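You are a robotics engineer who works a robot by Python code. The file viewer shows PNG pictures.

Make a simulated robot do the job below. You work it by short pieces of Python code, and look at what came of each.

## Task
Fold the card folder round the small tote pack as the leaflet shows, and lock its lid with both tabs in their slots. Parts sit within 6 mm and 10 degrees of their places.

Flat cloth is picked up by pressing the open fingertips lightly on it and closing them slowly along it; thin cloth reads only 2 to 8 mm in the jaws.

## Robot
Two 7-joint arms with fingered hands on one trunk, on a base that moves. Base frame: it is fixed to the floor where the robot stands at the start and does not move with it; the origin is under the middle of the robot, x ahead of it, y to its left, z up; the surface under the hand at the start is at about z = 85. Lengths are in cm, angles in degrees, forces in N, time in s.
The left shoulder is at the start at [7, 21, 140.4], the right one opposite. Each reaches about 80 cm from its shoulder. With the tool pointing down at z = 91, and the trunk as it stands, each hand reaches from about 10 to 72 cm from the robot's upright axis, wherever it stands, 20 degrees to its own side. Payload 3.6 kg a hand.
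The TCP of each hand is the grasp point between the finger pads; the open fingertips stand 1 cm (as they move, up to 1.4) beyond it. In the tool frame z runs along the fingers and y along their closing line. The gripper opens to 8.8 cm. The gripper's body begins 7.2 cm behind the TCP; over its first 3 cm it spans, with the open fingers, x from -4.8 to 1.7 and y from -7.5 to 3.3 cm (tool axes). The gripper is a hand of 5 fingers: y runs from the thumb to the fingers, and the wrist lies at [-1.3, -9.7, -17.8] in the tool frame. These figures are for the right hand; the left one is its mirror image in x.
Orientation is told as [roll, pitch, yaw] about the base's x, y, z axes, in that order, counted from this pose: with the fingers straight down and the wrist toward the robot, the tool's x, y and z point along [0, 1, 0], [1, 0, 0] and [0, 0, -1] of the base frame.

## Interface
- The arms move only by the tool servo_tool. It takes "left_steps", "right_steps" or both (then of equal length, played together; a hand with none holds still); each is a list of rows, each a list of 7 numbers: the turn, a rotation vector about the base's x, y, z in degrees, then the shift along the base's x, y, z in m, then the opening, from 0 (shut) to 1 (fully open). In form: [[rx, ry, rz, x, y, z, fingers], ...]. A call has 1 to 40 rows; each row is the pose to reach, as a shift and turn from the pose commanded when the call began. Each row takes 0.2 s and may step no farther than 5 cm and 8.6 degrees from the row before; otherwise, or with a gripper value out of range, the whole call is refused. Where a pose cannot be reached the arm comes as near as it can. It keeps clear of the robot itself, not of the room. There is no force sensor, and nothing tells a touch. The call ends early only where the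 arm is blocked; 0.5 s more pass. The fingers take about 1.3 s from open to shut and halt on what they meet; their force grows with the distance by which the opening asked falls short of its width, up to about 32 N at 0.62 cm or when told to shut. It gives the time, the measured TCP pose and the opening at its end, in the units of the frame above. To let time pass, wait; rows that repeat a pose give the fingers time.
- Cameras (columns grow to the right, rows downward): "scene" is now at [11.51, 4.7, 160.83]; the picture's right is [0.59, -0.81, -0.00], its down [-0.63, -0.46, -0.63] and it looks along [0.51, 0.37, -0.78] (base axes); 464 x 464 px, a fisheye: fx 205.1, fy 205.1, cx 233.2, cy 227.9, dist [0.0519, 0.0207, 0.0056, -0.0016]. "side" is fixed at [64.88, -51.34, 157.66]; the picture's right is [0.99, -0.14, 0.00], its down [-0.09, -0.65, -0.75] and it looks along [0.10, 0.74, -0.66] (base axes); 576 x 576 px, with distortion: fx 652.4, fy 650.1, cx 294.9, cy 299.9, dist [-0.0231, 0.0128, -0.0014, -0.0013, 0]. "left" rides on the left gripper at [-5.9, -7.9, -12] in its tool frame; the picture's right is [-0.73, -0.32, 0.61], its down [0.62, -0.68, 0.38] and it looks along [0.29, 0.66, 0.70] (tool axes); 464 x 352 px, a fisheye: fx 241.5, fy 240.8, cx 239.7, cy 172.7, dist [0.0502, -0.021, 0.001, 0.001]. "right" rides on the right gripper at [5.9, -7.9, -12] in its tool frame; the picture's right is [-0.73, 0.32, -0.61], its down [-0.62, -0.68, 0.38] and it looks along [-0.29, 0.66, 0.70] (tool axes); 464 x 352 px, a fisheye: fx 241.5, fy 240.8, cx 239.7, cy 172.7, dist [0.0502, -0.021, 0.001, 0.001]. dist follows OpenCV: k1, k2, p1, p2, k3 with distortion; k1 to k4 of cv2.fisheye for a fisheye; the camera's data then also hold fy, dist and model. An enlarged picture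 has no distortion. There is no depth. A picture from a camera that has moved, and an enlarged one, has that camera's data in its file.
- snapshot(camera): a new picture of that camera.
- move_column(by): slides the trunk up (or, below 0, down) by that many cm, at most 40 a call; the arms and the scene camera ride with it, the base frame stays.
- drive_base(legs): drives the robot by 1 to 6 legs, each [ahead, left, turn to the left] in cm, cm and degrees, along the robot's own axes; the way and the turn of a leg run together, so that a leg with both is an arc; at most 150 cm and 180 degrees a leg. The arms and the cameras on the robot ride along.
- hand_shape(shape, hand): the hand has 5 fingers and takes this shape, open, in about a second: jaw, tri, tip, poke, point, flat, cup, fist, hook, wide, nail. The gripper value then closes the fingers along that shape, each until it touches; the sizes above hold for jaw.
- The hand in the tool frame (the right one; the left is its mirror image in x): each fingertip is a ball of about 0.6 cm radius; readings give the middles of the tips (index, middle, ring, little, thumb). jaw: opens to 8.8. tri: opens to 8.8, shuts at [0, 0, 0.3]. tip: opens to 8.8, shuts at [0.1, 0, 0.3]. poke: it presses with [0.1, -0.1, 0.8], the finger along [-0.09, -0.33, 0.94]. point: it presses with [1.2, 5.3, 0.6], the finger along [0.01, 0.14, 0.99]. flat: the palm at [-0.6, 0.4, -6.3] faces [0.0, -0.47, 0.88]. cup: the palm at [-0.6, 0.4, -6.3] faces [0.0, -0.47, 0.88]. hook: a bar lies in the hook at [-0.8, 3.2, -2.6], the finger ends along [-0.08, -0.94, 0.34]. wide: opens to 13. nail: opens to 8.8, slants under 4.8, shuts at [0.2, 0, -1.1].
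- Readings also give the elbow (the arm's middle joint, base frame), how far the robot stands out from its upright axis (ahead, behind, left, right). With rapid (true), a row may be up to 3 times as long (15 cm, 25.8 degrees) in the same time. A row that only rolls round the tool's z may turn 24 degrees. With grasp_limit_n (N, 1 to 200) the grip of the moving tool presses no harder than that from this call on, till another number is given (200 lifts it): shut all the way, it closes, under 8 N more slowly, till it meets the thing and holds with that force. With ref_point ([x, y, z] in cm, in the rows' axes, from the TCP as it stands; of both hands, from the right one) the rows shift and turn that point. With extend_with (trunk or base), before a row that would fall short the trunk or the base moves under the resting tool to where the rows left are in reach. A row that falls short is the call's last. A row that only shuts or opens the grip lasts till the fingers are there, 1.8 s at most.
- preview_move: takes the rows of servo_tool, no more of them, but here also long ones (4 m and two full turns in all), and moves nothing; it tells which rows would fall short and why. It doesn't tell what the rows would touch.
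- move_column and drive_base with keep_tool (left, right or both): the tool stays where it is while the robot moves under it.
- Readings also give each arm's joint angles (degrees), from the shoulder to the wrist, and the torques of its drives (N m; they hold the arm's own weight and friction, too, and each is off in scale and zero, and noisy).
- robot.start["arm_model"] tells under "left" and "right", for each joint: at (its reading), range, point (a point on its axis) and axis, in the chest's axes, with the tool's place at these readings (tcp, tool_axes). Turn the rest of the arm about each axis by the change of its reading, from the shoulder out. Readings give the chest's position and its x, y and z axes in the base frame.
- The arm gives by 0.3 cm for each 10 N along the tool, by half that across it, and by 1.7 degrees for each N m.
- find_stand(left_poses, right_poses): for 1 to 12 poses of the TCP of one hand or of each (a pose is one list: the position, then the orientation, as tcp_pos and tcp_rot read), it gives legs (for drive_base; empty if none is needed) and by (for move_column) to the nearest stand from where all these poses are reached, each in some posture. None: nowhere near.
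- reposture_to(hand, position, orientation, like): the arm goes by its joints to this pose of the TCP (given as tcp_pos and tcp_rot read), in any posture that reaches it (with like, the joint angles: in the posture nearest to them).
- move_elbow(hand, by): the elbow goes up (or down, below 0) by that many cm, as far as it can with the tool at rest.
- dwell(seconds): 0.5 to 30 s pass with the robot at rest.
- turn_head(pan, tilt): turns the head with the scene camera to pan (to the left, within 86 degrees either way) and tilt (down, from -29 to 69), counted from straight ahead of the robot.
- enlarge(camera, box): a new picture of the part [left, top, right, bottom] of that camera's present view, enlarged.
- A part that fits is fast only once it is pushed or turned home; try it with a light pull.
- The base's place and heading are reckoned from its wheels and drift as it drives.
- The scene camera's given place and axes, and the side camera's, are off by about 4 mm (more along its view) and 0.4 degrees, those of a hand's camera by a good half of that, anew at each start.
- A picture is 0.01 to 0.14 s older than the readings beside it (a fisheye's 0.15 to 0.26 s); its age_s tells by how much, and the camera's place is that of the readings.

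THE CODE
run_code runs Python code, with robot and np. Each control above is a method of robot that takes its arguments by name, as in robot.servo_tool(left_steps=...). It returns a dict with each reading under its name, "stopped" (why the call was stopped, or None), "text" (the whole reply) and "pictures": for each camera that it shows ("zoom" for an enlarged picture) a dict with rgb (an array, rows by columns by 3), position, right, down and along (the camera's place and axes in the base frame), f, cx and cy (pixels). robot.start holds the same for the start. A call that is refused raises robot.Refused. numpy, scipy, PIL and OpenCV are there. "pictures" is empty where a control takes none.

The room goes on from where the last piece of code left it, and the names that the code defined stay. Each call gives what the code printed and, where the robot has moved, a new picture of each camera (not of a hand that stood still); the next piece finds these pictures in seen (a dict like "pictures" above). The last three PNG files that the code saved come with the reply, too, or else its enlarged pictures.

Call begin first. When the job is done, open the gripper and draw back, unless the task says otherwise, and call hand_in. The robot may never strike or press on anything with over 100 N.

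Request:
begin()

```text
The code runs in /workdir/runs/start0.
time_s: 0.0
left_tcp_pos: [33.34, 43.87, 104.53]
left_tcp_rot: [0.0, 0.0, 0.0]
left_finger_gap: 8.77
left_shape: jaw
left_fingertips: [[-0.44, 4.9, 0.19], [0.86, 5.03, 0.25], [2.26, 5.03, 0.02], [3.52, 4.81, -1.62], [-0.01, -5.03, 0.12]]
left_joint angles: [-34.9, 33.8, 35.6, 121.7, 50.5, -64.0, -7.7]
left_joint torques: [0.11, 7.13, 3.2, 3.24, 0.08, 0.73, 0.01]
left_elbow: [-5.36, 39.39, 118.9]
right_tcp_pos: [56.79, -1.37, 111.13]
right_tcp_rot: [-0.1, 0.1, 0.0]
right_finger_gap: 8.77
right_shape: jaw
right_fingertips: [[0.57, 4.91, 0.19], [-0.84, 4.96, 0.36], [-2.32, 4.99, 0.02], [-3.63, 4.81, -1.6], [0.02, -4.99, 0.12]]
right_joint angles: [70.3, 21.2, -85.1, 93.1, 35.8, -77.8, 75.7]
right_joint torques: [14.17, -0.06, 6.18, 1.11, -0.41, 0.04, -0.01]
right_elbow: [34.55, -29.2, 130.62]
trunk travel left (down, up): [-94.0, 0.0]
robot x, y, heading: [0.31, 0.1, 0.1]
stands out: [63.2, 26.7, 49.3, 35.5]
chest position: [0.22, 0.17, 140.46]
chest axes: [[1.0, 0.0, -0.0019], [0.0, 1.0, -0.0011], [0.0019, 0.0011, 1.0]]
head pan, tilt: [36.0, 51.1]
at 0 s; pictures: scene, right, left, side
```

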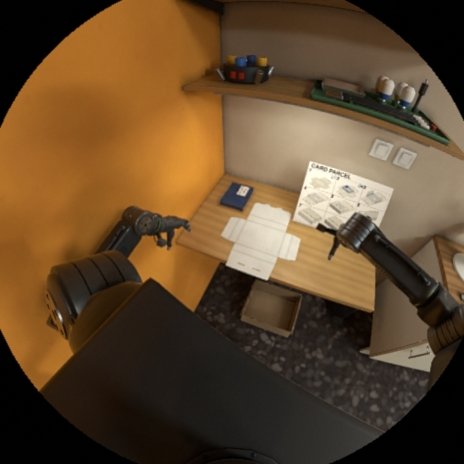

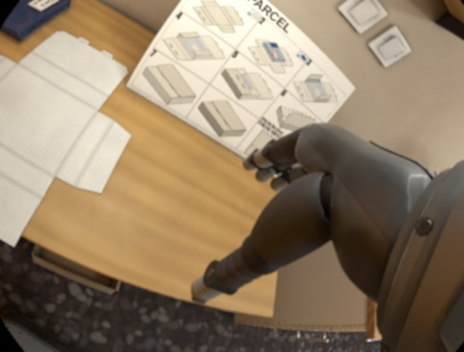

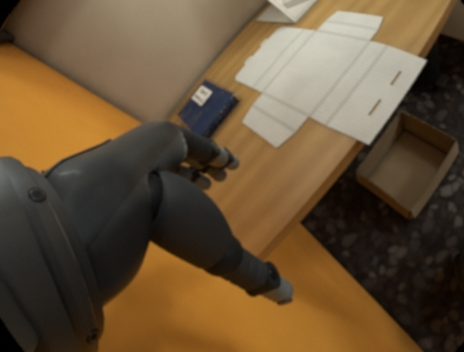

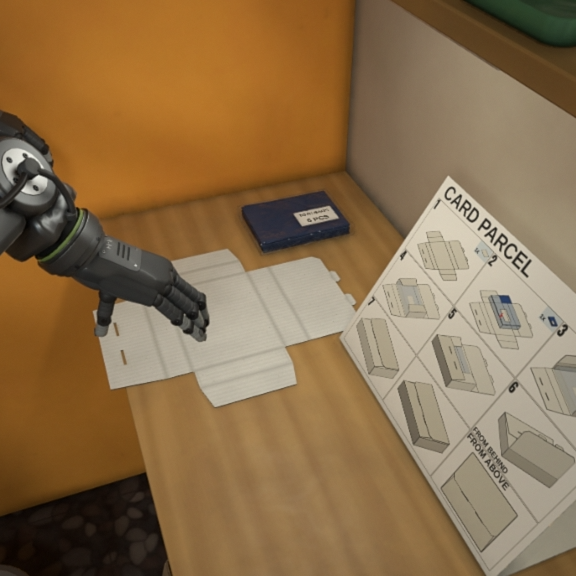

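```python
import time
from PIL import Image
print(robot.start.keys())
print(robot.start['arm_model'])
r=robot.enlarge(camera='scene', box=[290,150,400,260])
print({k:v for k,v in r['pictures']['zoom'].items() if k!='rgb'}, r['pictures']['zoom']['rgb'].shape)
r=robot.enlarge(camera='right', box=[130,0,360,200])
r=robot.enlarge(camera='side', box=[330,170,576,576])
```

```text
dict_keys(['stopped', 'text', 'time_s', 'left_tcp_pos', 'left_tcp_rot', 'left_finger_gap', 'left_shape', 'left_fingertips', 'left_joint angles', 'left_joint torques', 'left_elbow', 'right_tcp_pos', 'right_tcp_rot', 'right_finger_gap', 'right_shape', 'right_fingertips', 'right_joint angles', 'right_joint torques', 'right_elbow', 'trunk travel left (down, up)', 'robot x, y, heading', 'stands out', 'chest position', 'chest axes', 'head pan, tilt', 'pictures', 'arm_model'])
{'left': {'at': [-34.92, 33.78, 35.56, 121.72, 50.52, -64.0, -7.69], 'range': [[-66.0, 170.0], [-23.0, 147.0], [-147.0, 147.0], [2.0, 144.0], [-164.0, 164.0], [-81.0, 81.0], [-172.0, 172.0]], 'point': [[6.73, 14.08, 0.04], [6.73, 20.87, 0.05], [2.37, 26.0, -6.22], [-5.34, 39.36, -21.44], [3.87, 42.59, -21.66], [23.17, 44.93, -17.9], [26.5, 44.93, -22.28]], 'axis': [[0.0, -1.0, -0.0011], [0.821, 0.0006, -0.5709], [0.4745, -0.5568, 0.6818], [0.2193, -0.6753, -0.7042], [-0.9746, -0.1186, -0.1898], [0.1049, -0.9912, 0.0803], [-0.6049, 0.0005, 0.7963]], 'slides': [False, False, False, False, False, False, False], 'tcp': [32.93, 43.67, -35.65], 'tool_axes': [[0.0017, 1.0, 0.0007], [1.0, -0.0017, 0.0039], [0.0039, 0.0007, -1.0]]}, 'right': {'at': [70.27, 21.24, -85.08, 93.13, 35.81, -77.76, 75.72], 'range': [[-66.0, 170.0], [-23.0, 147.0], [-147.0, 147.0], [2.0, 144.0], [-164.0, 164.0], [-81.0, 81.0], [-172.0, 172.0]], 'point': [[6.73, -14.39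, 0.01], [6.73, -21.19, 0.0], [14.81, -24.52, -2.88], [34.74, -29.59, -9.72], [40.34, -21.67, -10.85], [46.68, -2.91, -11.29], [50.0, -2.91, -15.67]], 'axis': [[0.0, -1.0, -0.0011], [-0.3358, 0.0011, -0.9419], [0.8779, -0.362, -0.3134], [0.3053, -0.0811, 0.9488], [0.3204, 0.947, -0.0222], [0.7723, -0.2476, 0.5851], [0.604, 0.0009, -0.797]], 'slides': [False, False, False, False, False, False, False], 'tcp': [56.42, -1.63, -29.04], 'tool_axes': [[0.0002, 1.0, 0.0013], [1.0, -0.0002, 0.0028], [0.0028, 0.0013, -1.0]]}}
{'position': array([ 11.51,   4.7 , 160.83]), 'right': array([ 5.884e-01, -8.086e-01, -2.000e-04]), 'down': array([-0.6305, -0.4586, -0.6262]), 'along': array([ 0.5062,  0.3686, -0.7797]), 'f': 613.4, 'cx': -174.2, 'cy': 321.9, 'age_s': 0.184} (464, 464, 3)
at 0 s; pictures: 002_zoom.png, 003_zoom.png, 004_zoom.png
```

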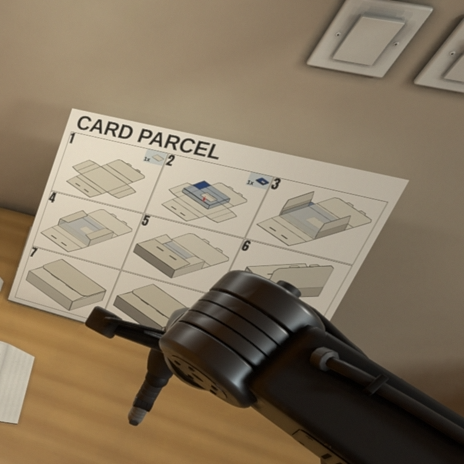

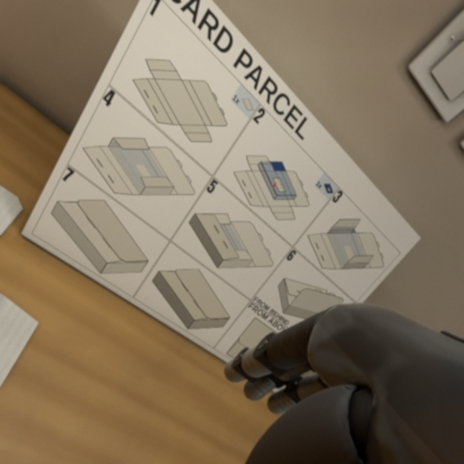

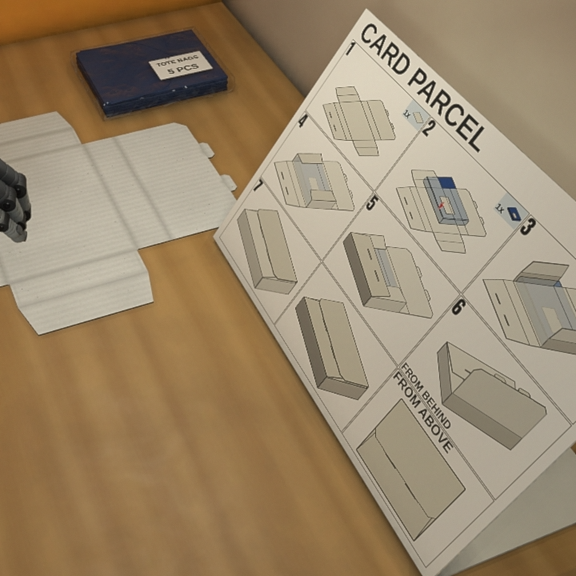

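```python
import cv2
def Z(cam, box):
    r=robot.enlarge(camera=cam, box=box)
    return r['pictures']['zoom']
a=Z('side',[370,220,480,330])
b=Z('side',[460,270,576,386])
c=Z('side',[340,300,450,410])
```

```text
at 0 s; pictures: 005_zoom.png, 006_zoom.png, 007_zoom.png
```

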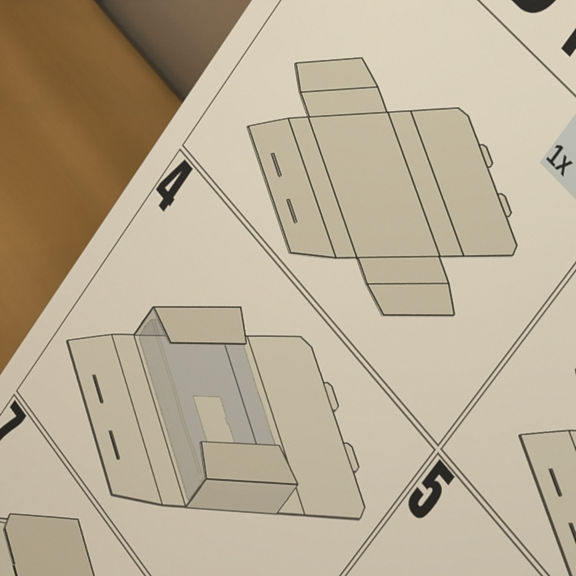

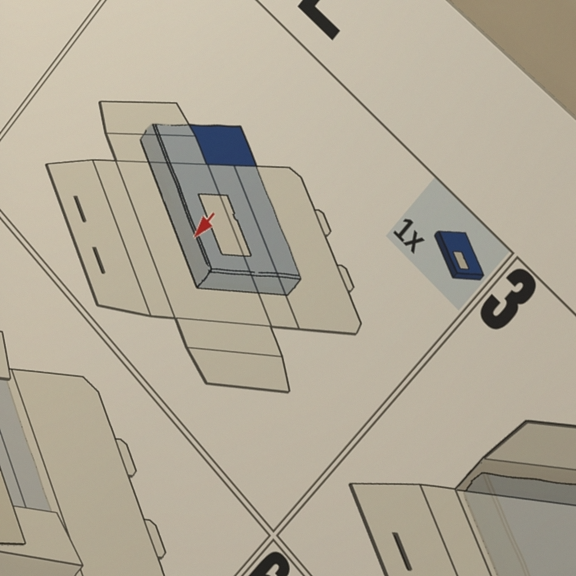

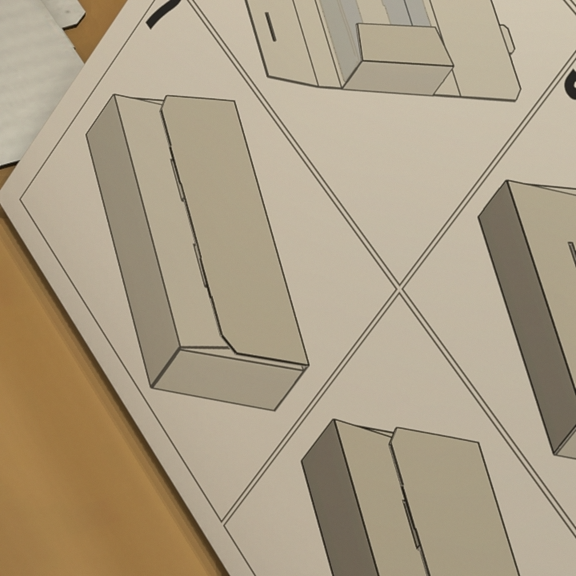

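```python
a=Z('side',[380,360,490,470])
b=Z('side',[476,390,576,490])
c=Z('side',[425,440,535,550])
```

```text
at 0 s; pictures: 008_zoom.png, 009_zoom.png, 010_zoom.png
```

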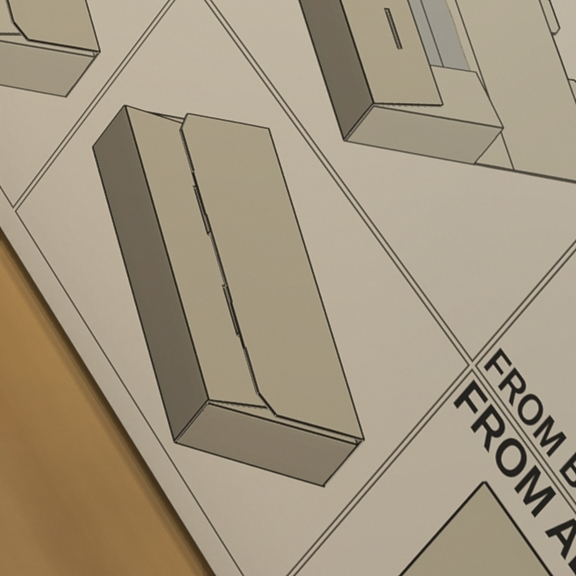

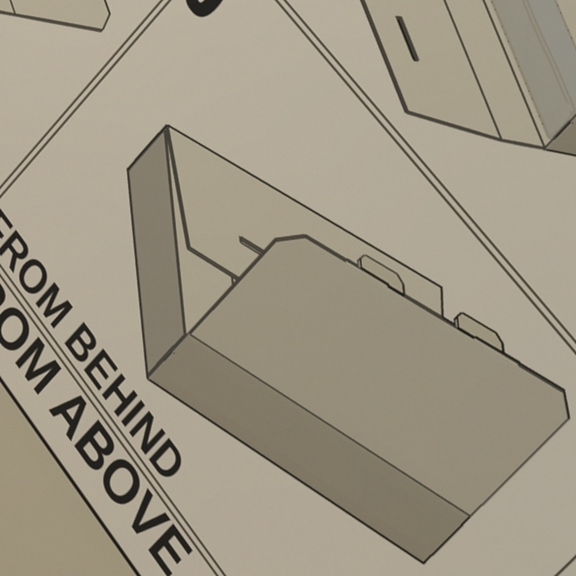

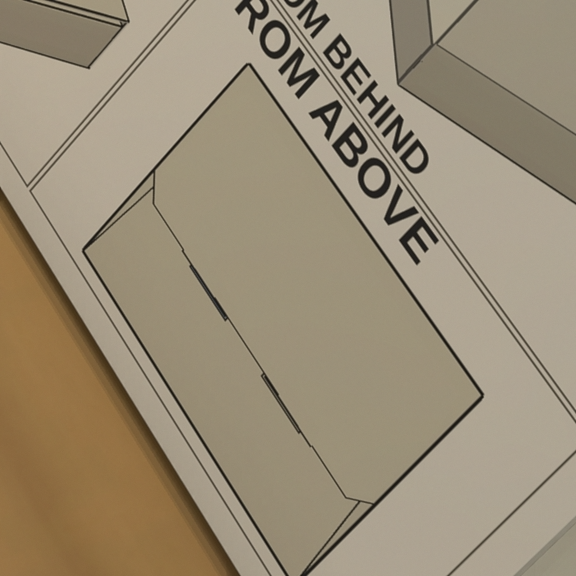

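```python
lib = r'''
import numpy as np, cv2
from PIL import Image, ImageDraw
from scipy.spatial.transform import Rotation as Rot
def camR(p): return np.array([p['right'],p['down'],p['along']],float)
def proj(p,P):
    P=np.asarray(P,float); sh=P.shape[:-1]
    X=(P.reshape(-1,3)-np.array(p['position']))@camR(p).T
    fx=p['f']; fy=p.get('fy',fx)
    m=p.get('model',None); d=p.get('dist',None)
    if d is None:
        u=X[:,0]/X[:,2]; v=X[:,1]/X[:,2]
        u=np.where(X[:,2]>0,u,1e3)
    elif len(d)==4:
        r=np.hypot(X[:,0],X[:,1]); th=np.arctan2(r,X[:,2])
        td=th*(1+d[0]*th**2+d[1]*th**4+d[2]*th**6+d[3]*th**8)
        u=X[:,0]/np.maximum(r,1e-9)*td; v=X[:,1]/np.maximum(r,1e-9)*td
    else:
        x=X[:,0]/X[:,2]; y=X[:,1]/X[:,2]; r2=x*x+y*y
        k=1+d[0]*r2+d[1]*r2**2+d[4]*r2**3
        u=x*k+2*d[2]*x*y+d[3]*(r2+2*x*x); v=y*k+d[2]*(r2+2*y*y)+2*d[3]*x*y
    return np.stack([u*fx+p['cx'],v*fy+p['cy']],-1).reshape(sh+(2,))
def ray(p,uv):
    fx=p['f']; fy=p.get('fy',fx); d=p.get('dist',None)
    x=(uv[0]-p['cx'])/fx; y=(uv[1]-p['cy'])/fy
    if d is None: v=np.array([x,y,1.])
    elif len(d)==4:
        td=np.hypot(x,y); th=td
        for i in range(30): th=td/(1+d[0]*th**2+d[1]*th**4+d[2]*th**6+d[3]*th**8)
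        v=np.array([x/max(td,1e-9)*np.sin(th),y/max(td,1e-9)*np.sin(th),np.cos(th)])
    else:
        q=cv2.undistortPoints(np.array([[[x,y]]],float),np.eye(3),np.array(d,float))[0,0]
        v=np.array([q[0],q[1],1.])
    v=v@camR(p); return np.array(p['position'],float), v/np.linalg.norm(v)
def onz(p,uv,z):
    o,v=ray(p,uv); return o+v*(z-o[2])/v[2]
def onplane(p,uv,P0,n):
    o,v=ray(p,uv); return o+v*((np.array(P0)-o)@np.array(n))/(v@np.array(n))
def tri(*obs):
    A=np.zeros((3,3)); b=np.zeros(3); rs=[]
    for p,uv in obs:
        o,v=ray(p,uv); M=np.eye(3)-np.outer(v,v); A+=M; b+=M@o; rs.append((o,M))
    P=np.linalg.solve(A,b)
    return P, [round(float(np.linalg.norm(M@(P-o))),2) for o,M in rs]
def rect(p,P0,ex,ey,w,h,s):
    xs=(np.arange(int(w*s))+.5)/s; ys=(np.arange(int(h*s))+.5)/s
    P=np.array(P0,float)+xs[None,:,None]*np.array(ex,float)+ys[:,None,None]*np.array(ey,float)
    uv=proj(p,P).astype(np.float32)
    im=cv2.remap(np.ascontiguousarray(p['rgb']),uv[...,0],uv[...,1],cv2.INTER_CUBIC)
    H,W=p['rgb'].shape[:2]
    m=(uv[...,0]>=1)&(uv[...,0]<W-2)&(uv[...,1]>=1)&(uv[...,1]<H-2)
    return im,m
def mosaic(ps,*a):
    out=None
    for p in ps:
        im,m=rect(p,*a)
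        if out is None: out=np.zeros_like(im)
        out[m]=im[m]
    return out
def topview(ps,x0,x1,y0,y1,z,s=20,grid=5):
    # picture: up=+x, left=+y
    im=mosaic(ps,[x1,y1,z],[0,-1,0],[-1,0,0],y1-y0,x1-x0,s)
    im=np.ascontiguousarray(im)
    if grid:
        for x in np.arange(np.ceil(x0/grid)*grid,x1,grid):
            r=int((x1-x)*s); cv2.line(im,(0,r),(10,r),(255,0,0),1); cv2.putText(im,'%g'%x,(12,r+4),0,.4,(255,0,0),1)
            for y in np.arange(np.ceil(y0/grid)*grid,y1,grid):
                c=int((y1-y)*s); cv2.drawMarker(im,(c,r),(255,0,0),cv2.MARKER_CROSS,5,1)
        for y in np.arange(np.ceil(y0/grid)*grid,y1,grid):
            c=int((y1-y)*s); cv2.line(im,(c,0),(c,10),(255,0,0),1); cv2.putText(im,'%g'%y,(c-8,22),0,.4,(255,0,0),1)
    return im
def save(im,name): Image.fromarray(np.asarray(im).astype(np.uint8)).save(name)
'''
open('lib.py','w').write(lib); exec(lib)
S0=robot.start['pictures']
print({k:v for k,v in S0['side'].items() if k!='rgb'})
tiles=[Z('side',[x,y,x+120,y+120]) for x in (336,396,456) for y in (170,270,370,456)]
sd=S0['side']
# leaflet corners
sc=S0['scene']
print(tri((sd,(448,176)),(sc,(309,162))), tri((sd,(340,339)),(sc,(293,220))))
TL,_=tri((sd,(448,176)),(sc,(309,162))); BL,_=tri((sd,(340,339)),(sc,(293,220)))
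BR=onz(sd,(487,578),BL[2]); print(BR)
ex=(BR-BL)/np.linalg.norm(BR-BL); ey=(BL-TL); ey-=ex*(ey@ex); ey/=np.linalg.norm(ey)
im=mosaic([sd]+tiles,TL-ex-ey,ex,ey,np.linalg.norm(BR-BL)+2,np.linalg.norm(BL-TL)+2,36)
save(im,'leaf.png'); print(im.shape)
```

```text
{'position': array([ 64.88, -51.34, 157.66]), 'right': array([ 0.9904, -0.1384,  0.    ]), 'down': array([-0.0914, -0.6542, -0.7508]), 'along': array([ 0.1039,  0.7435, -0.6606]), 'f': 652.4, 'cx': 294.9, 'cy': 299.9, 'fy': 650.1, 'dist': array([-0.0231,  0.0128, -0.0014, -0.0013,  0.    ]), 'model': 'radial', 'age_s': 0.089}
(array([ 96.33289289,  23.08872084, 111.19879928]), [0.38, 0.38]) (array([81.77714403, 19.16014919, 85.90381726]), [0.1, 0.1])
[ 91.01948174 -20.71047436  85.90381726]
(1132, 1545, 3)
at 0 s; pictures: leaf.png
```

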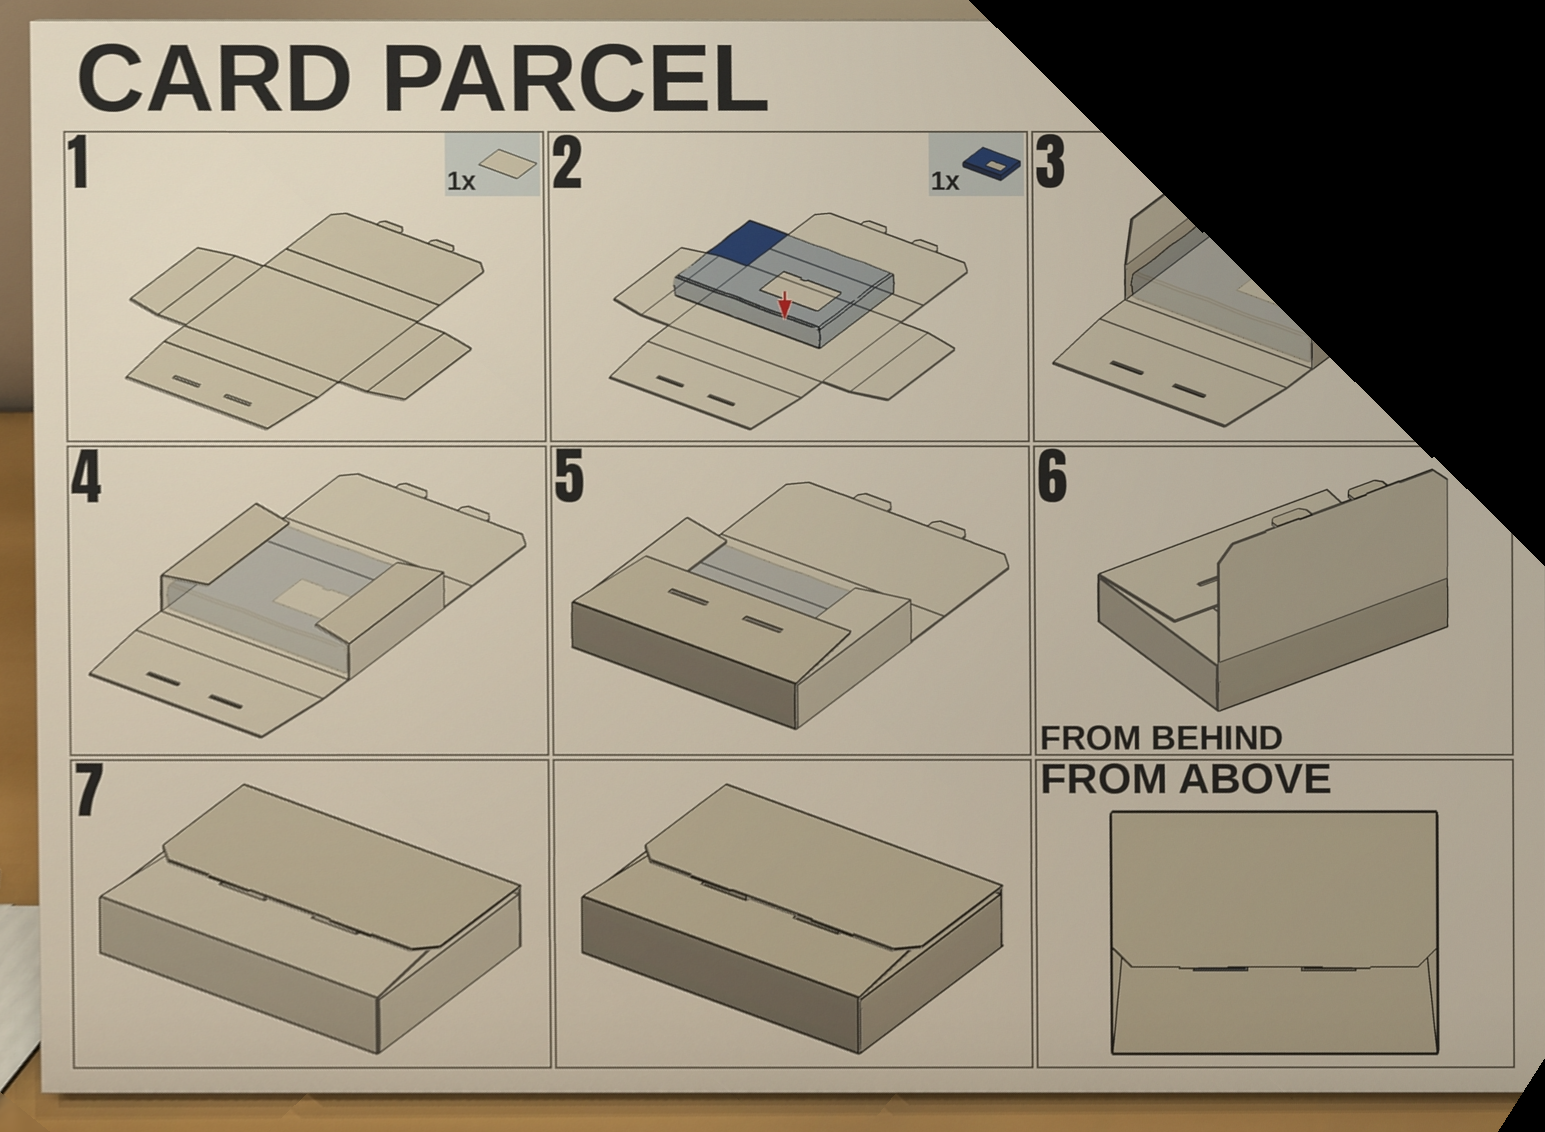

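```python
tsc=[Z('scene',[x,y,x+78,y+78]) for x in (170,225) for y in (165,215)]
tsd=[Z('side',[x,y,x+120,y+120]) for x in (80,170,260) for y in (180,250,310)]
save(topview([sc]+tsc,35,95,-10,65,85.2,s=16),'top_sc.png')
save(topview([sd]+tsd,35,95,-10,65,85.2,s=16),'top_sd.png')
```

```text
at 0 s; pictures: top_sc.png, top_sd.png
```

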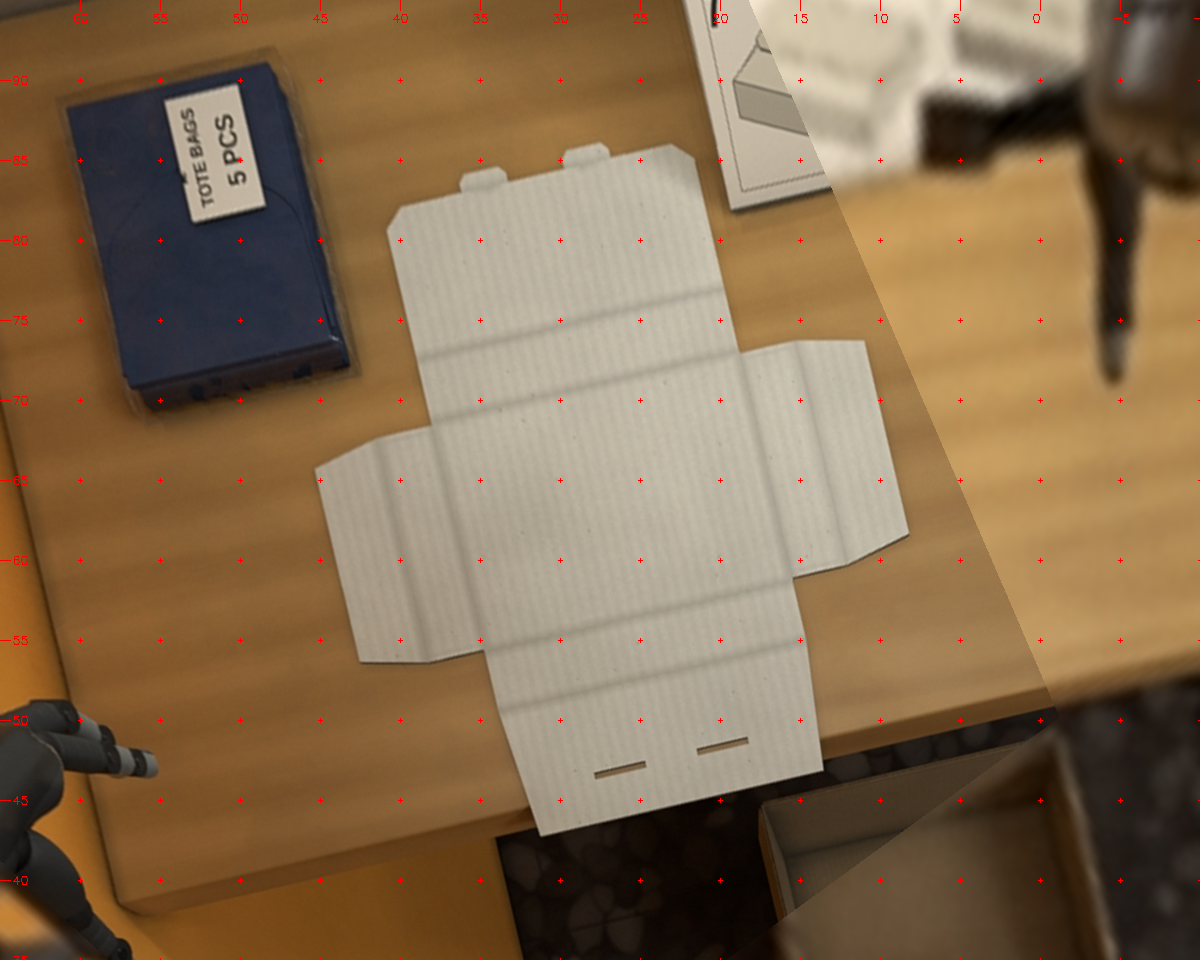

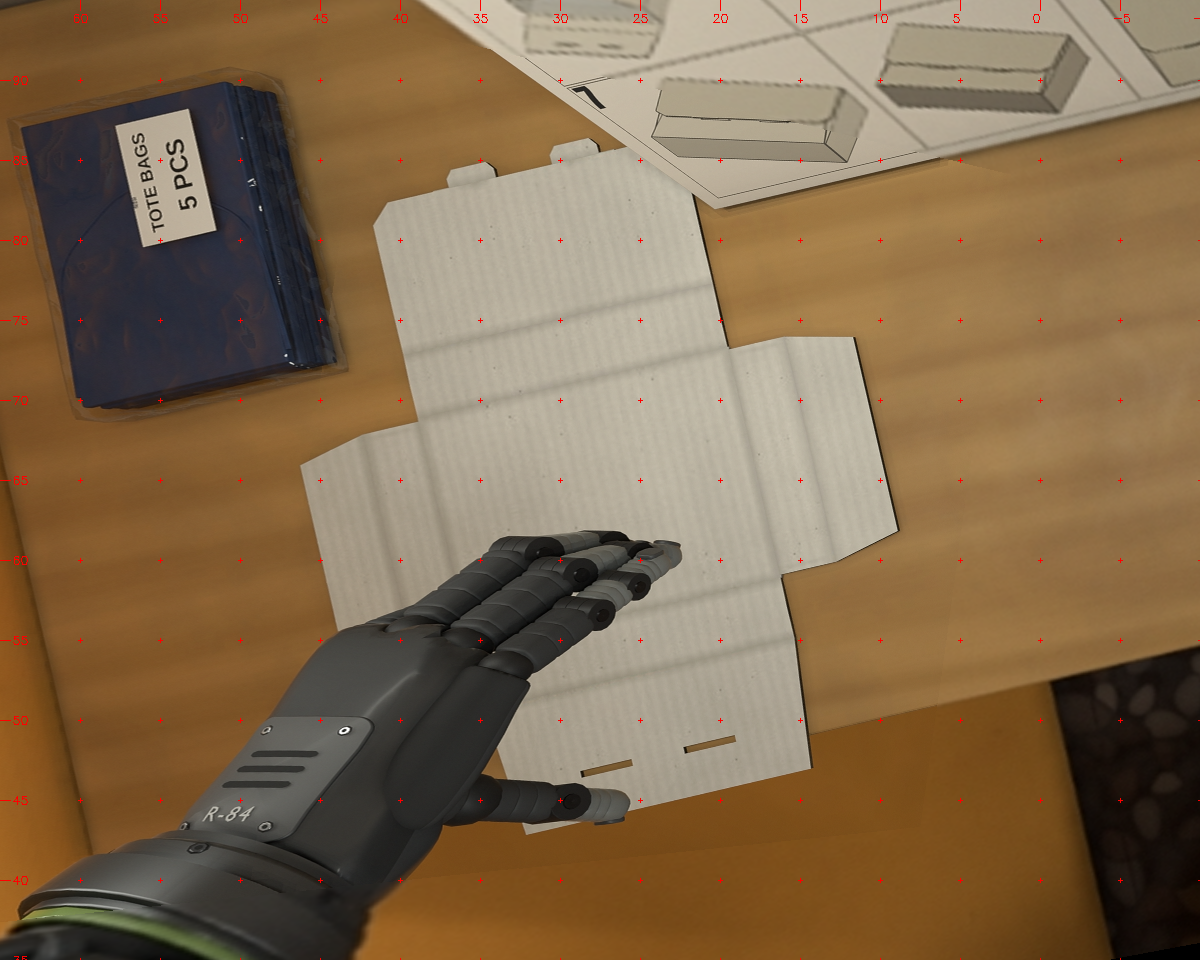

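```python
a=Z('side',[300,245,380,325])
b=Z('side',[235,165,355,285])
c=Z('side',[80,300,170,390])
```

```text
at 0 s; pictures: 036_zoom.png, 037_zoom.png, 038_zoom.png
```

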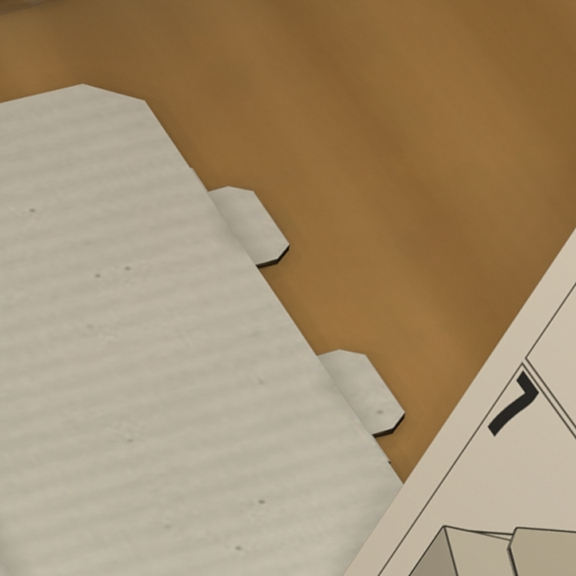

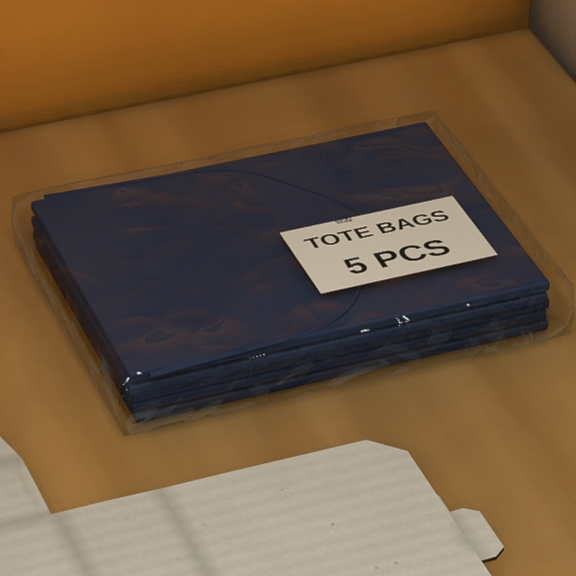

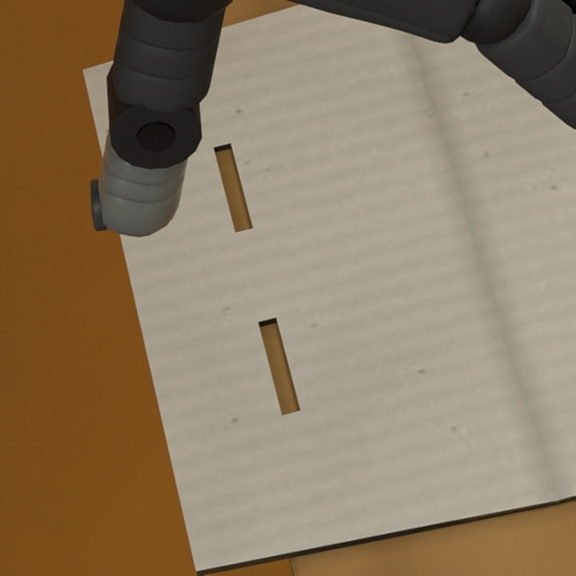

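```python
lf=S0['left']; rt=S0['right']
th=np.radians(13.0)
def uv_(P): 
    P=np.asarray(P); return np.round([P[0]*np.cos(th)+P[1]*np.sin(th),-P[0]*np.sin(th)+P[1]*np.cos(th),P[2]],1)
print('table corners',uv_(onz(sc,(178,241),85)),uv_(onz(sc,(225,174),85)),uv_(onz(sd,(345,171),85)),uv_(onz(sc,(374,310),85)),uv_(onz(sd,(125,387),85)),uv_(onz(sd,(172,575),85)))
for z in (120,125,130,135,140):
    print(z,'shelf',uv_(onz(sc,(184,89),z)),uv_(onz(sc,(300,102),z)),uv_(onz(sd,(392,0),z)),uv_(onz(sd,(575,104),z)))
for z in (15,20,25):
    print(z,'carton',[uv_(onz(sc,q,z)) for q in ((241,321),(291,336),(301,295),(255,281))])
print('wall foot',[uv_(onz(sc,q,0)) for q in ((197,307),(208,284),(218,264))])
r=robot.preview_move(left_steps=[[0,0,0,0.10,-0.1,0,1]])
print(r['text'])
r=robot.turn_head(pan=80,tilt=55); a=robot.snapshot(camera='scene')['pictures']['scene']; save(a['rgb'],'l.png')
r=robot.turn_head(pan=0,tilt=69); a=robot.snapshot(camera='scene')['pictures']['scene']; save(a['rgb'],'d.png')
r=robot.turn_head(pan=20,tilt=50)
```

```text
table corners [51.2 46.2 85. ] [105.5  47.2  85. ] [106.6  48.4  85. ] [ 51.1 -44.6  85. ] [51.   3.3 85. ] [ 51.  -27.1  85. ]
120 shelf [160.1 108.3 120. ] [161.7  16.  120. ] [113.9  47.6 120. ] [116.3  -0.9 120. ]
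125 shelf [142.   95.3 125. ] [143.4  14.3 125. ] [105.7  32.7 125. ] [107.7  -9.4 125. ]
130 shelf [123.9  82.3 130. ] [125.1  12.6 130. ] [ 97.4  17.8 130. ] [ 99.1 -17.8 130. ]
135 shelf [105.8  69.3 135. ] [106.8  10.9 135. ] [ 89.1   2.9 135. ] [ 90.6 -26.3 135. ]
140 shelf [ 87.7  56.2 140. ] [ 88.5   9.1 140. ] [ 80.9 -12.  140. ] [ 82.  -34.7 140. ]
15 carton [array([45.5, 10.2, 15. ]), array([ 47.8, -26.1,  15. ]), array([ 80.1, -25. ,  15. ]), array([78.4, 11.9, 15. ])]
20 carton [array([44.3, 10. , 20. ]), array([ 46.5, -25.2,  20. ]), array([ 77.8, -24.1,  20. ]), array([76.1, 11.6, 20. ])]
25 carton [array([43.2,  9.7, 25. ]), array([ 45.3, -24.2,  25. ]), array([ 75.4, -23.1,  25. ]), array([73.9, 11.3, 25. ])]
wall foot [array([45.3, 47.5,  0. ]), array([67.1, 48.4,  0. ]), array([87.9, 48.9,  0. ])]
every row is in reach
left fingertips at the last pose, as now bent (base frame): [[48.1, 33.3, 104.4], [48.2, 34.7, 104.3], [48.2, 36.1, 104.6], [48.0, 37.4, 106.2], [38.2, 33.8, 104.5]]
at 5 s; pictures: scene, side, l.png, d.png
```

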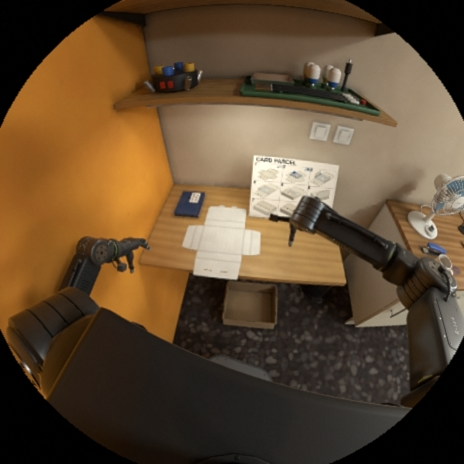

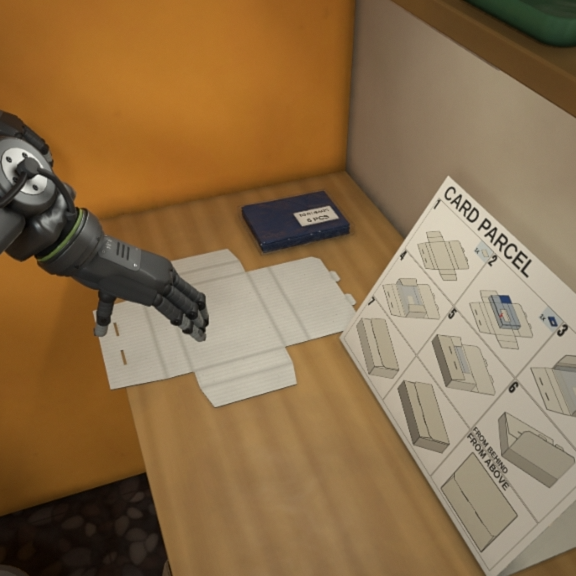

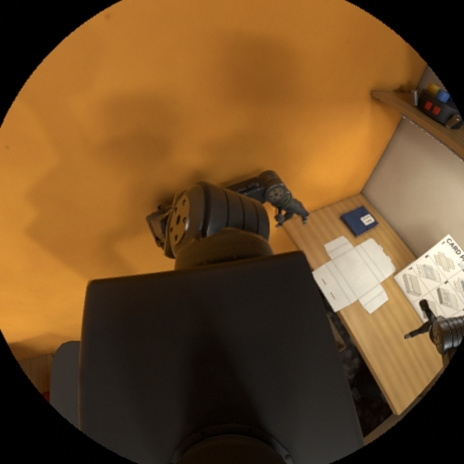

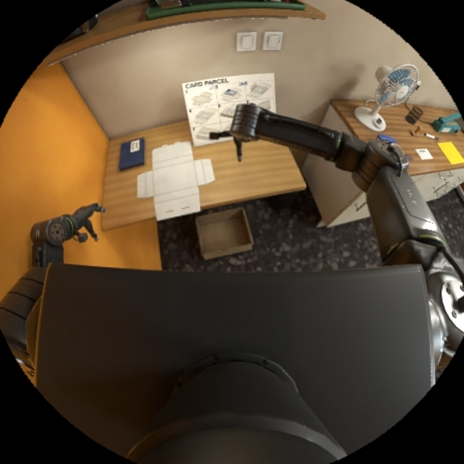

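```python
lib2 = r'''
R0=np.array([[0,1,0],[1,0,0],[0,0,-1.]]).T
def RM(rpy): return Rot.from_euler('xyz',rpy,degrees=True).as_matrix()@R0
def RPY(R): return Rot.from_matrix(R@R0.T).as_euler('xyz',degrees=True)
def rv(axis,deg):
    a=np.array(axis,float); return Rot.from_rotvec(a/np.linalg.norm(a)*np.radians(deg)).as_matrix()
ST={}; CMD={}; GR={'left':1.0,'right':1.0}; LOG=[]
def upd(r):
    for k,v in r.items():
        if k not in('pictures','text'): ST[k]=v
    return r
def meas(h): return np.array(ST[h+'_tcp_pos'],float), RM(ST[h+'_tcp_rot'])
def sync(h=None):
    for k in ([h] if h else ['left','right']): CMD[k]=meas(k)
def interp(P0,Ra,g0,way,step,ang,n=None):
    out=[]
    for (P,R,g) in way:
        w=Rot.from_matrix(R@Ra.T).as_rotvec()
        k=n or max(1,int(np.ceil(np.linalg.norm(P-P0)/step-1e-6)),int(np.ceil(np.degrees(np.linalg.norm(w))/ang-1e-6)))
        for i in range(1,k+1):
            t=i/k; out.append((P0+(P-P0)*t,Rot.from_rotvec(w*t).as_matrix()@Ra,g0+(g-g0)*t))
        P0,Ra,g0=P,R,g
    return out
def rows(h,poses):
    P0,Ra=CMD[h]
    return [[*map(float,np.degrees(Rot.from_matrix(R@Ra.T).as_rotvec())),*map(float,(P-P0)/100),float(np.clip(g,0,1))] for P,R,g in poses]
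def play(L=None,Rr=None,quiet=False,**kw):
    n=max(len(L or []),len(Rr or []))
    if L: L=L+[L[-1]]*(n-len(L))
    if Rr: Rr=Rr+[Rr[-1]]*(n-len(Rr))
    for i in range(0,n,40):
        a={}
        if L: a['left_steps']=rows('left',L[i:i+40])
        if Rr: a['right_steps']=rows('right',Rr[i:i+40])
        r=upd(robot.servo_tool(**a,**kw))
        for h,q in(('left',L),('right',Rr)):
            if q:
                P,R,g=q[i:i+40][-1]; CMD[h]=(P.copy(),R.copy()); GR[h]=g
        LOG.append(r['text'])
        if r['stopped']:
            print('STOPPED',r['stopped']); print(r['text'])
            for h,q in(('left',L),('right',Rr)):
                if q: sync(h)
            return r
    if not quiet:
        for h,q in(('left',L),('right',Rr)):
            if q: show(h)
    return r
def show(h):
    P,R=meas(h); Pc,Rc=CMD[h]
    print(h,'T',np.round(toT(P),2),'err',np.round(dT(P-Pc),2),'%.1fdeg'%np.degrees(Rot.from_matrix(R@Rc.T).magnitude()),'gap',ST[h+'_finger_gap'],'elbowT',np.round(toT(ST[h+'_elbow']),1),'q',ST[h+'_joint angles'])
TH=np.radians(13.0); RT=rv([0,0,1],13.0)
def toT(P): return np.asarray(P,float)@RT
def frT(P): return np.asarray(P,float)@RT.T
dT=toT
def RMT(rpy): return RT@RM(rpy)
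def path(h,way,step=3.0,ang=6.0):
    # way: list of (posT or None, R(base) or None, grip or None)
    P,R=CMD[h]; g=GR[h]; w=[]
    for p_,R_,g_ in way:
        P=P if p_ is None else frT(p_); R=R if R_ is None else R_; g=g if g_ is None else g_
        w.append((P,R,g))
    return interp(CMD[h][0],CMD[h][1],GR[h],w,step,ang)
def go(h,p=None,R=None,g=None,step=3.0,ang=6.0,**kw):
    q=path(h,[(p,R,g)],step,ang)
    return play(q,None,**kw) if h=='left' else play(None,q,**kw)
def gow(h,way,step=3.0,ang=6.0,**kw):
    q=path(h,way,step,ang)
    return play(q,None,**kw) if h=='left' else play(None,q,**kw)
def pv(h,way):
    q=path(h,way,1000,170)
    r=robot.preview_move(**{h+'_steps':rows(h,q)}); print(r['text']); return r
def snap(c): return robot.snapshot(camera=c)['pictures'][c]
def tips(h):
    P,R=meas(h); return toT(P+np.array(ST[h+'_fingertips'])@R.T)
AM=robot.start['arm_model']
def fk(h,q,chest=None,axes=None):
    m=AM[h]; R=np.eye(3); t=np.zeros(3); pts=[]
    for i in range(7):
        p=np.array(m['point'][i]); pts.append(R@p+t)
        Ri=rv(m['axis'][i],q[i]-m['at'][i]) 
        t=t+R@(p-Ri@p); R=R@Ri
    c=np.array(ST['chest position'] if chest is None else chest); A=np.array(ST['chest axes'] if axes is None else axes).T
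    return c+A@(R@np.array(m['tcp'])+t), A@R@np.array(m['tool_axes']).T, np.array([c+A@p for p in pts])
'''
open('lib2.py','w').write(lib2); exec(lib2)
upd(robot.start); upd(r); sync()
print(fk('left',ST['left_joint angles'])[0],ST['left_tcp_pos'])
sc2=seen['scene']
for z in (15,25,35): print([uv_(onz(sc2,q,z)) for q in ((208,357),(225,356),(245,361),(265,371),(272,380))])
print([uv_(onz(sc2,q,20)) for q in ((223,323),(275,328),(276,287),(226,283))])
a=Z('scene',[190,270,310,390])
```

```text
[ 33.08220104  43.82261992 104.74266738] [33.34, 43.88, 104.55]
[array([22.1, 17.6, 15. ]), array([24.4,  6.7, 15. ]), array([22.7, -6.7, 15. ]), array([ 17.2, -20.2,  15. ]), array([ 11.7, -25.1,  15. ])]
[array([21.5, 16.4, 25. ]), array([23.6,  6.2, 25. ]), array([22. , -6.2, 25. ]), array([ 16.9, -18.8,  25. ]), array([ 11.8, -23.4,  25. ])]
[array([20.9, 15.2, 35. ]), array([22.8,  5.7, 35. ]), array([21.3, -5.8, 35. ]), array([ 16.6, -17.5,  35. ]), array([ 11.9, -21.7,  35. ])]
[array([45.8, 10.8, 20. ]), array([ 45.8, -24.5,  20. ]), array([ 76.6, -24.5,  20. ]), array([75.9, 12.9, 20. ])]
at 5 s; pictures: 046_zoom.png
```

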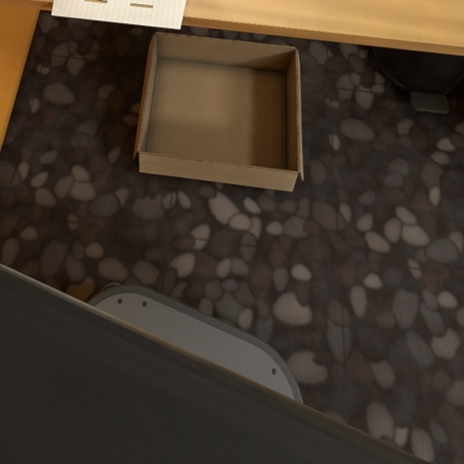

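```python
L=path('left',[(toT([42,24,106]),RM([0,0,0]),None)]); Rr=path('right',[(toT([44,-16,108]),RM([0,0,0]),None)])
r=play(L,Rr); print(r['text'])
```

```text
left T [ 46.55  13.78 105.83] err [ 0.23 -0.16 -0.17] 0.0deg gap 8.77 elbowT [ 18.2  39.2 118.2] q [-2.1, 45.0, -17.6, 130.2, 20.0, -76.5, 39.5]
right T [ 39.04 -25.62 107.98] err [-0.24 -0.13 -0.02] 0.2deg gap 8.76 elbowT [ 15.9 -49.1 134.9] q [76.7, 54.4, -107.2, 129.7, 26.4, -71.3, 92.0]
time_s: 6.9
left_tcp_pos: [42.26, 23.9, 105.83]
left_tcp_rot: [0.0, 0.0, 0.0]
left_finger_gap: 8.77
left_shape: jaw
left_fingertips: [[-0.44, 4.9, 0.19], [0.86, 5.03, 0.25], [2.26, 5.03, 0.02], [3.52, 4.81, -1.62], [-0.01, -5.03, 0.12]]
left_joint angles: [-2.1, 45.0, -17.6, 130.2, 20.0, -76.5, 39.5]
left_joint torques: [3.48, 6.18, 2.96, 3.25, -0.29, 0.71, -0.01]
left_elbow: [8.95, 42.31, 118.16]
right_tcp_pos: [43.8, -16.18, 107.98]
right_tcp_rot: [0.1, -0.1, -0.1]
right_finger_gap: 8.76
right_shape: jaw
right_fingertips: [[0.57, 4.91, 0.19], [-0.84, 4.96, 0.36], [-2.32, 4.99, 0.02], [-3.63, 4.81, -1.6], [0.02, -4.99, 0.12]]
right_joint angles: [76.7, 54.4, -107.2, 129.7, 26.4, -71.3, 92.0]
right_joint torques: [10.12, 1.77, 5.3, 1.04, -0.38, -0.05, -0.04]
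right_elbow: [26.59, -44.27, 134.9]
left joints allow a turn about the tool's z of: [230.0, -10.0]
right joints allow a turn about the tool's z of: [80.0, -50.0]
trunk travel left (down, up): [-94.0, 0.0]
robot x, y, heading: [0.31, 0.1, 0.1]
stands out: [50.1, 26.7, 49.8, 51.1]
chest position: [0.28, 0.08, 140.4]
chest axes: [[1.0, 0.0, -0.0017], [0.0, 1.0, -0.0003], [0.0017, 0.0003, 1.0]]
head pan, tilt: [19.9, 50.1]
at 7 s; pictures: scene, right, left, side
```

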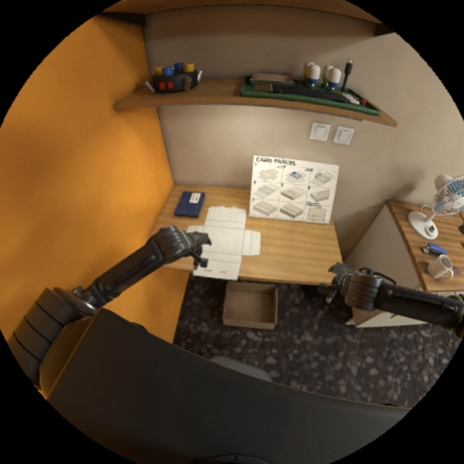

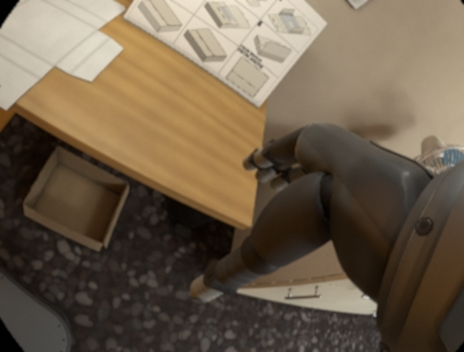

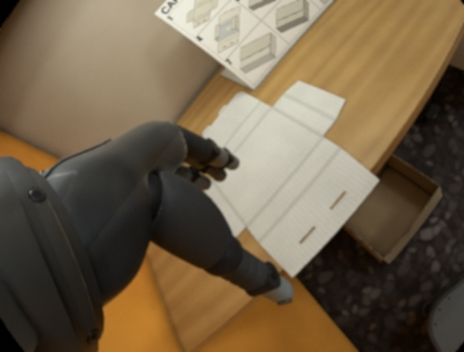

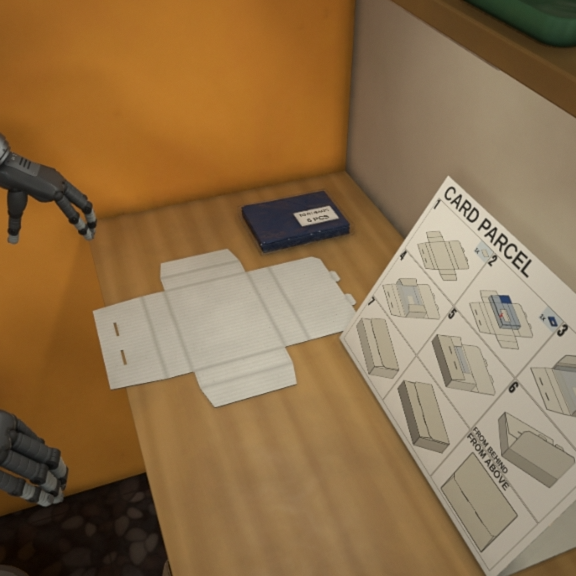

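```python
pa=Z('side',[235,165,355,285]); pb=Z('scene',[160,170,230,240])
def big(p,k=2,name=None,box=None,grid=50):
    im=p['rgb']; x0=y0=0
    if box: x0,y0=box[:2]; im=im[box[1]:box[3],box[0]:box[2]]
    im=np.ascontiguousarray(cv2.resize(im,None,fx=k,fy=k,interpolation=cv2.INTER_CUBIC))
    if grid:
        for x in range(int(np.ceil(x0/grid))*grid,x0+im.shape[1]//k,grid):
            c=int((x-x0+.5)*k); cv2.line(im,(c,0),(c,8),(255,0,0),1); cv2.putText(im,str(x),(c-10,20),0,.4,(255,0,0),1)
            for y in range(int(np.ceil(y0/grid))*grid,y0+im.shape[0]//k,grid):
                cv2.drawMarker(im,(c,int((y-y0+.5)*k)),(255,0,0),cv2.MARKER_CROSS,5,1)
        for y in range(int(np.ceil(y0/grid))*grid,y0+im.shape[0]//k,grid):
            cv2.putText(im,str(y),(2,int((y-y0+.5)*k)+4),0,.4,(255,0,0),1)
    if name: save(im,name)
    return im
big(pa,2,'a.png'); big(pb,2,'b.png')
```

```text
at 7 s; pictures: a.png, b.png
```

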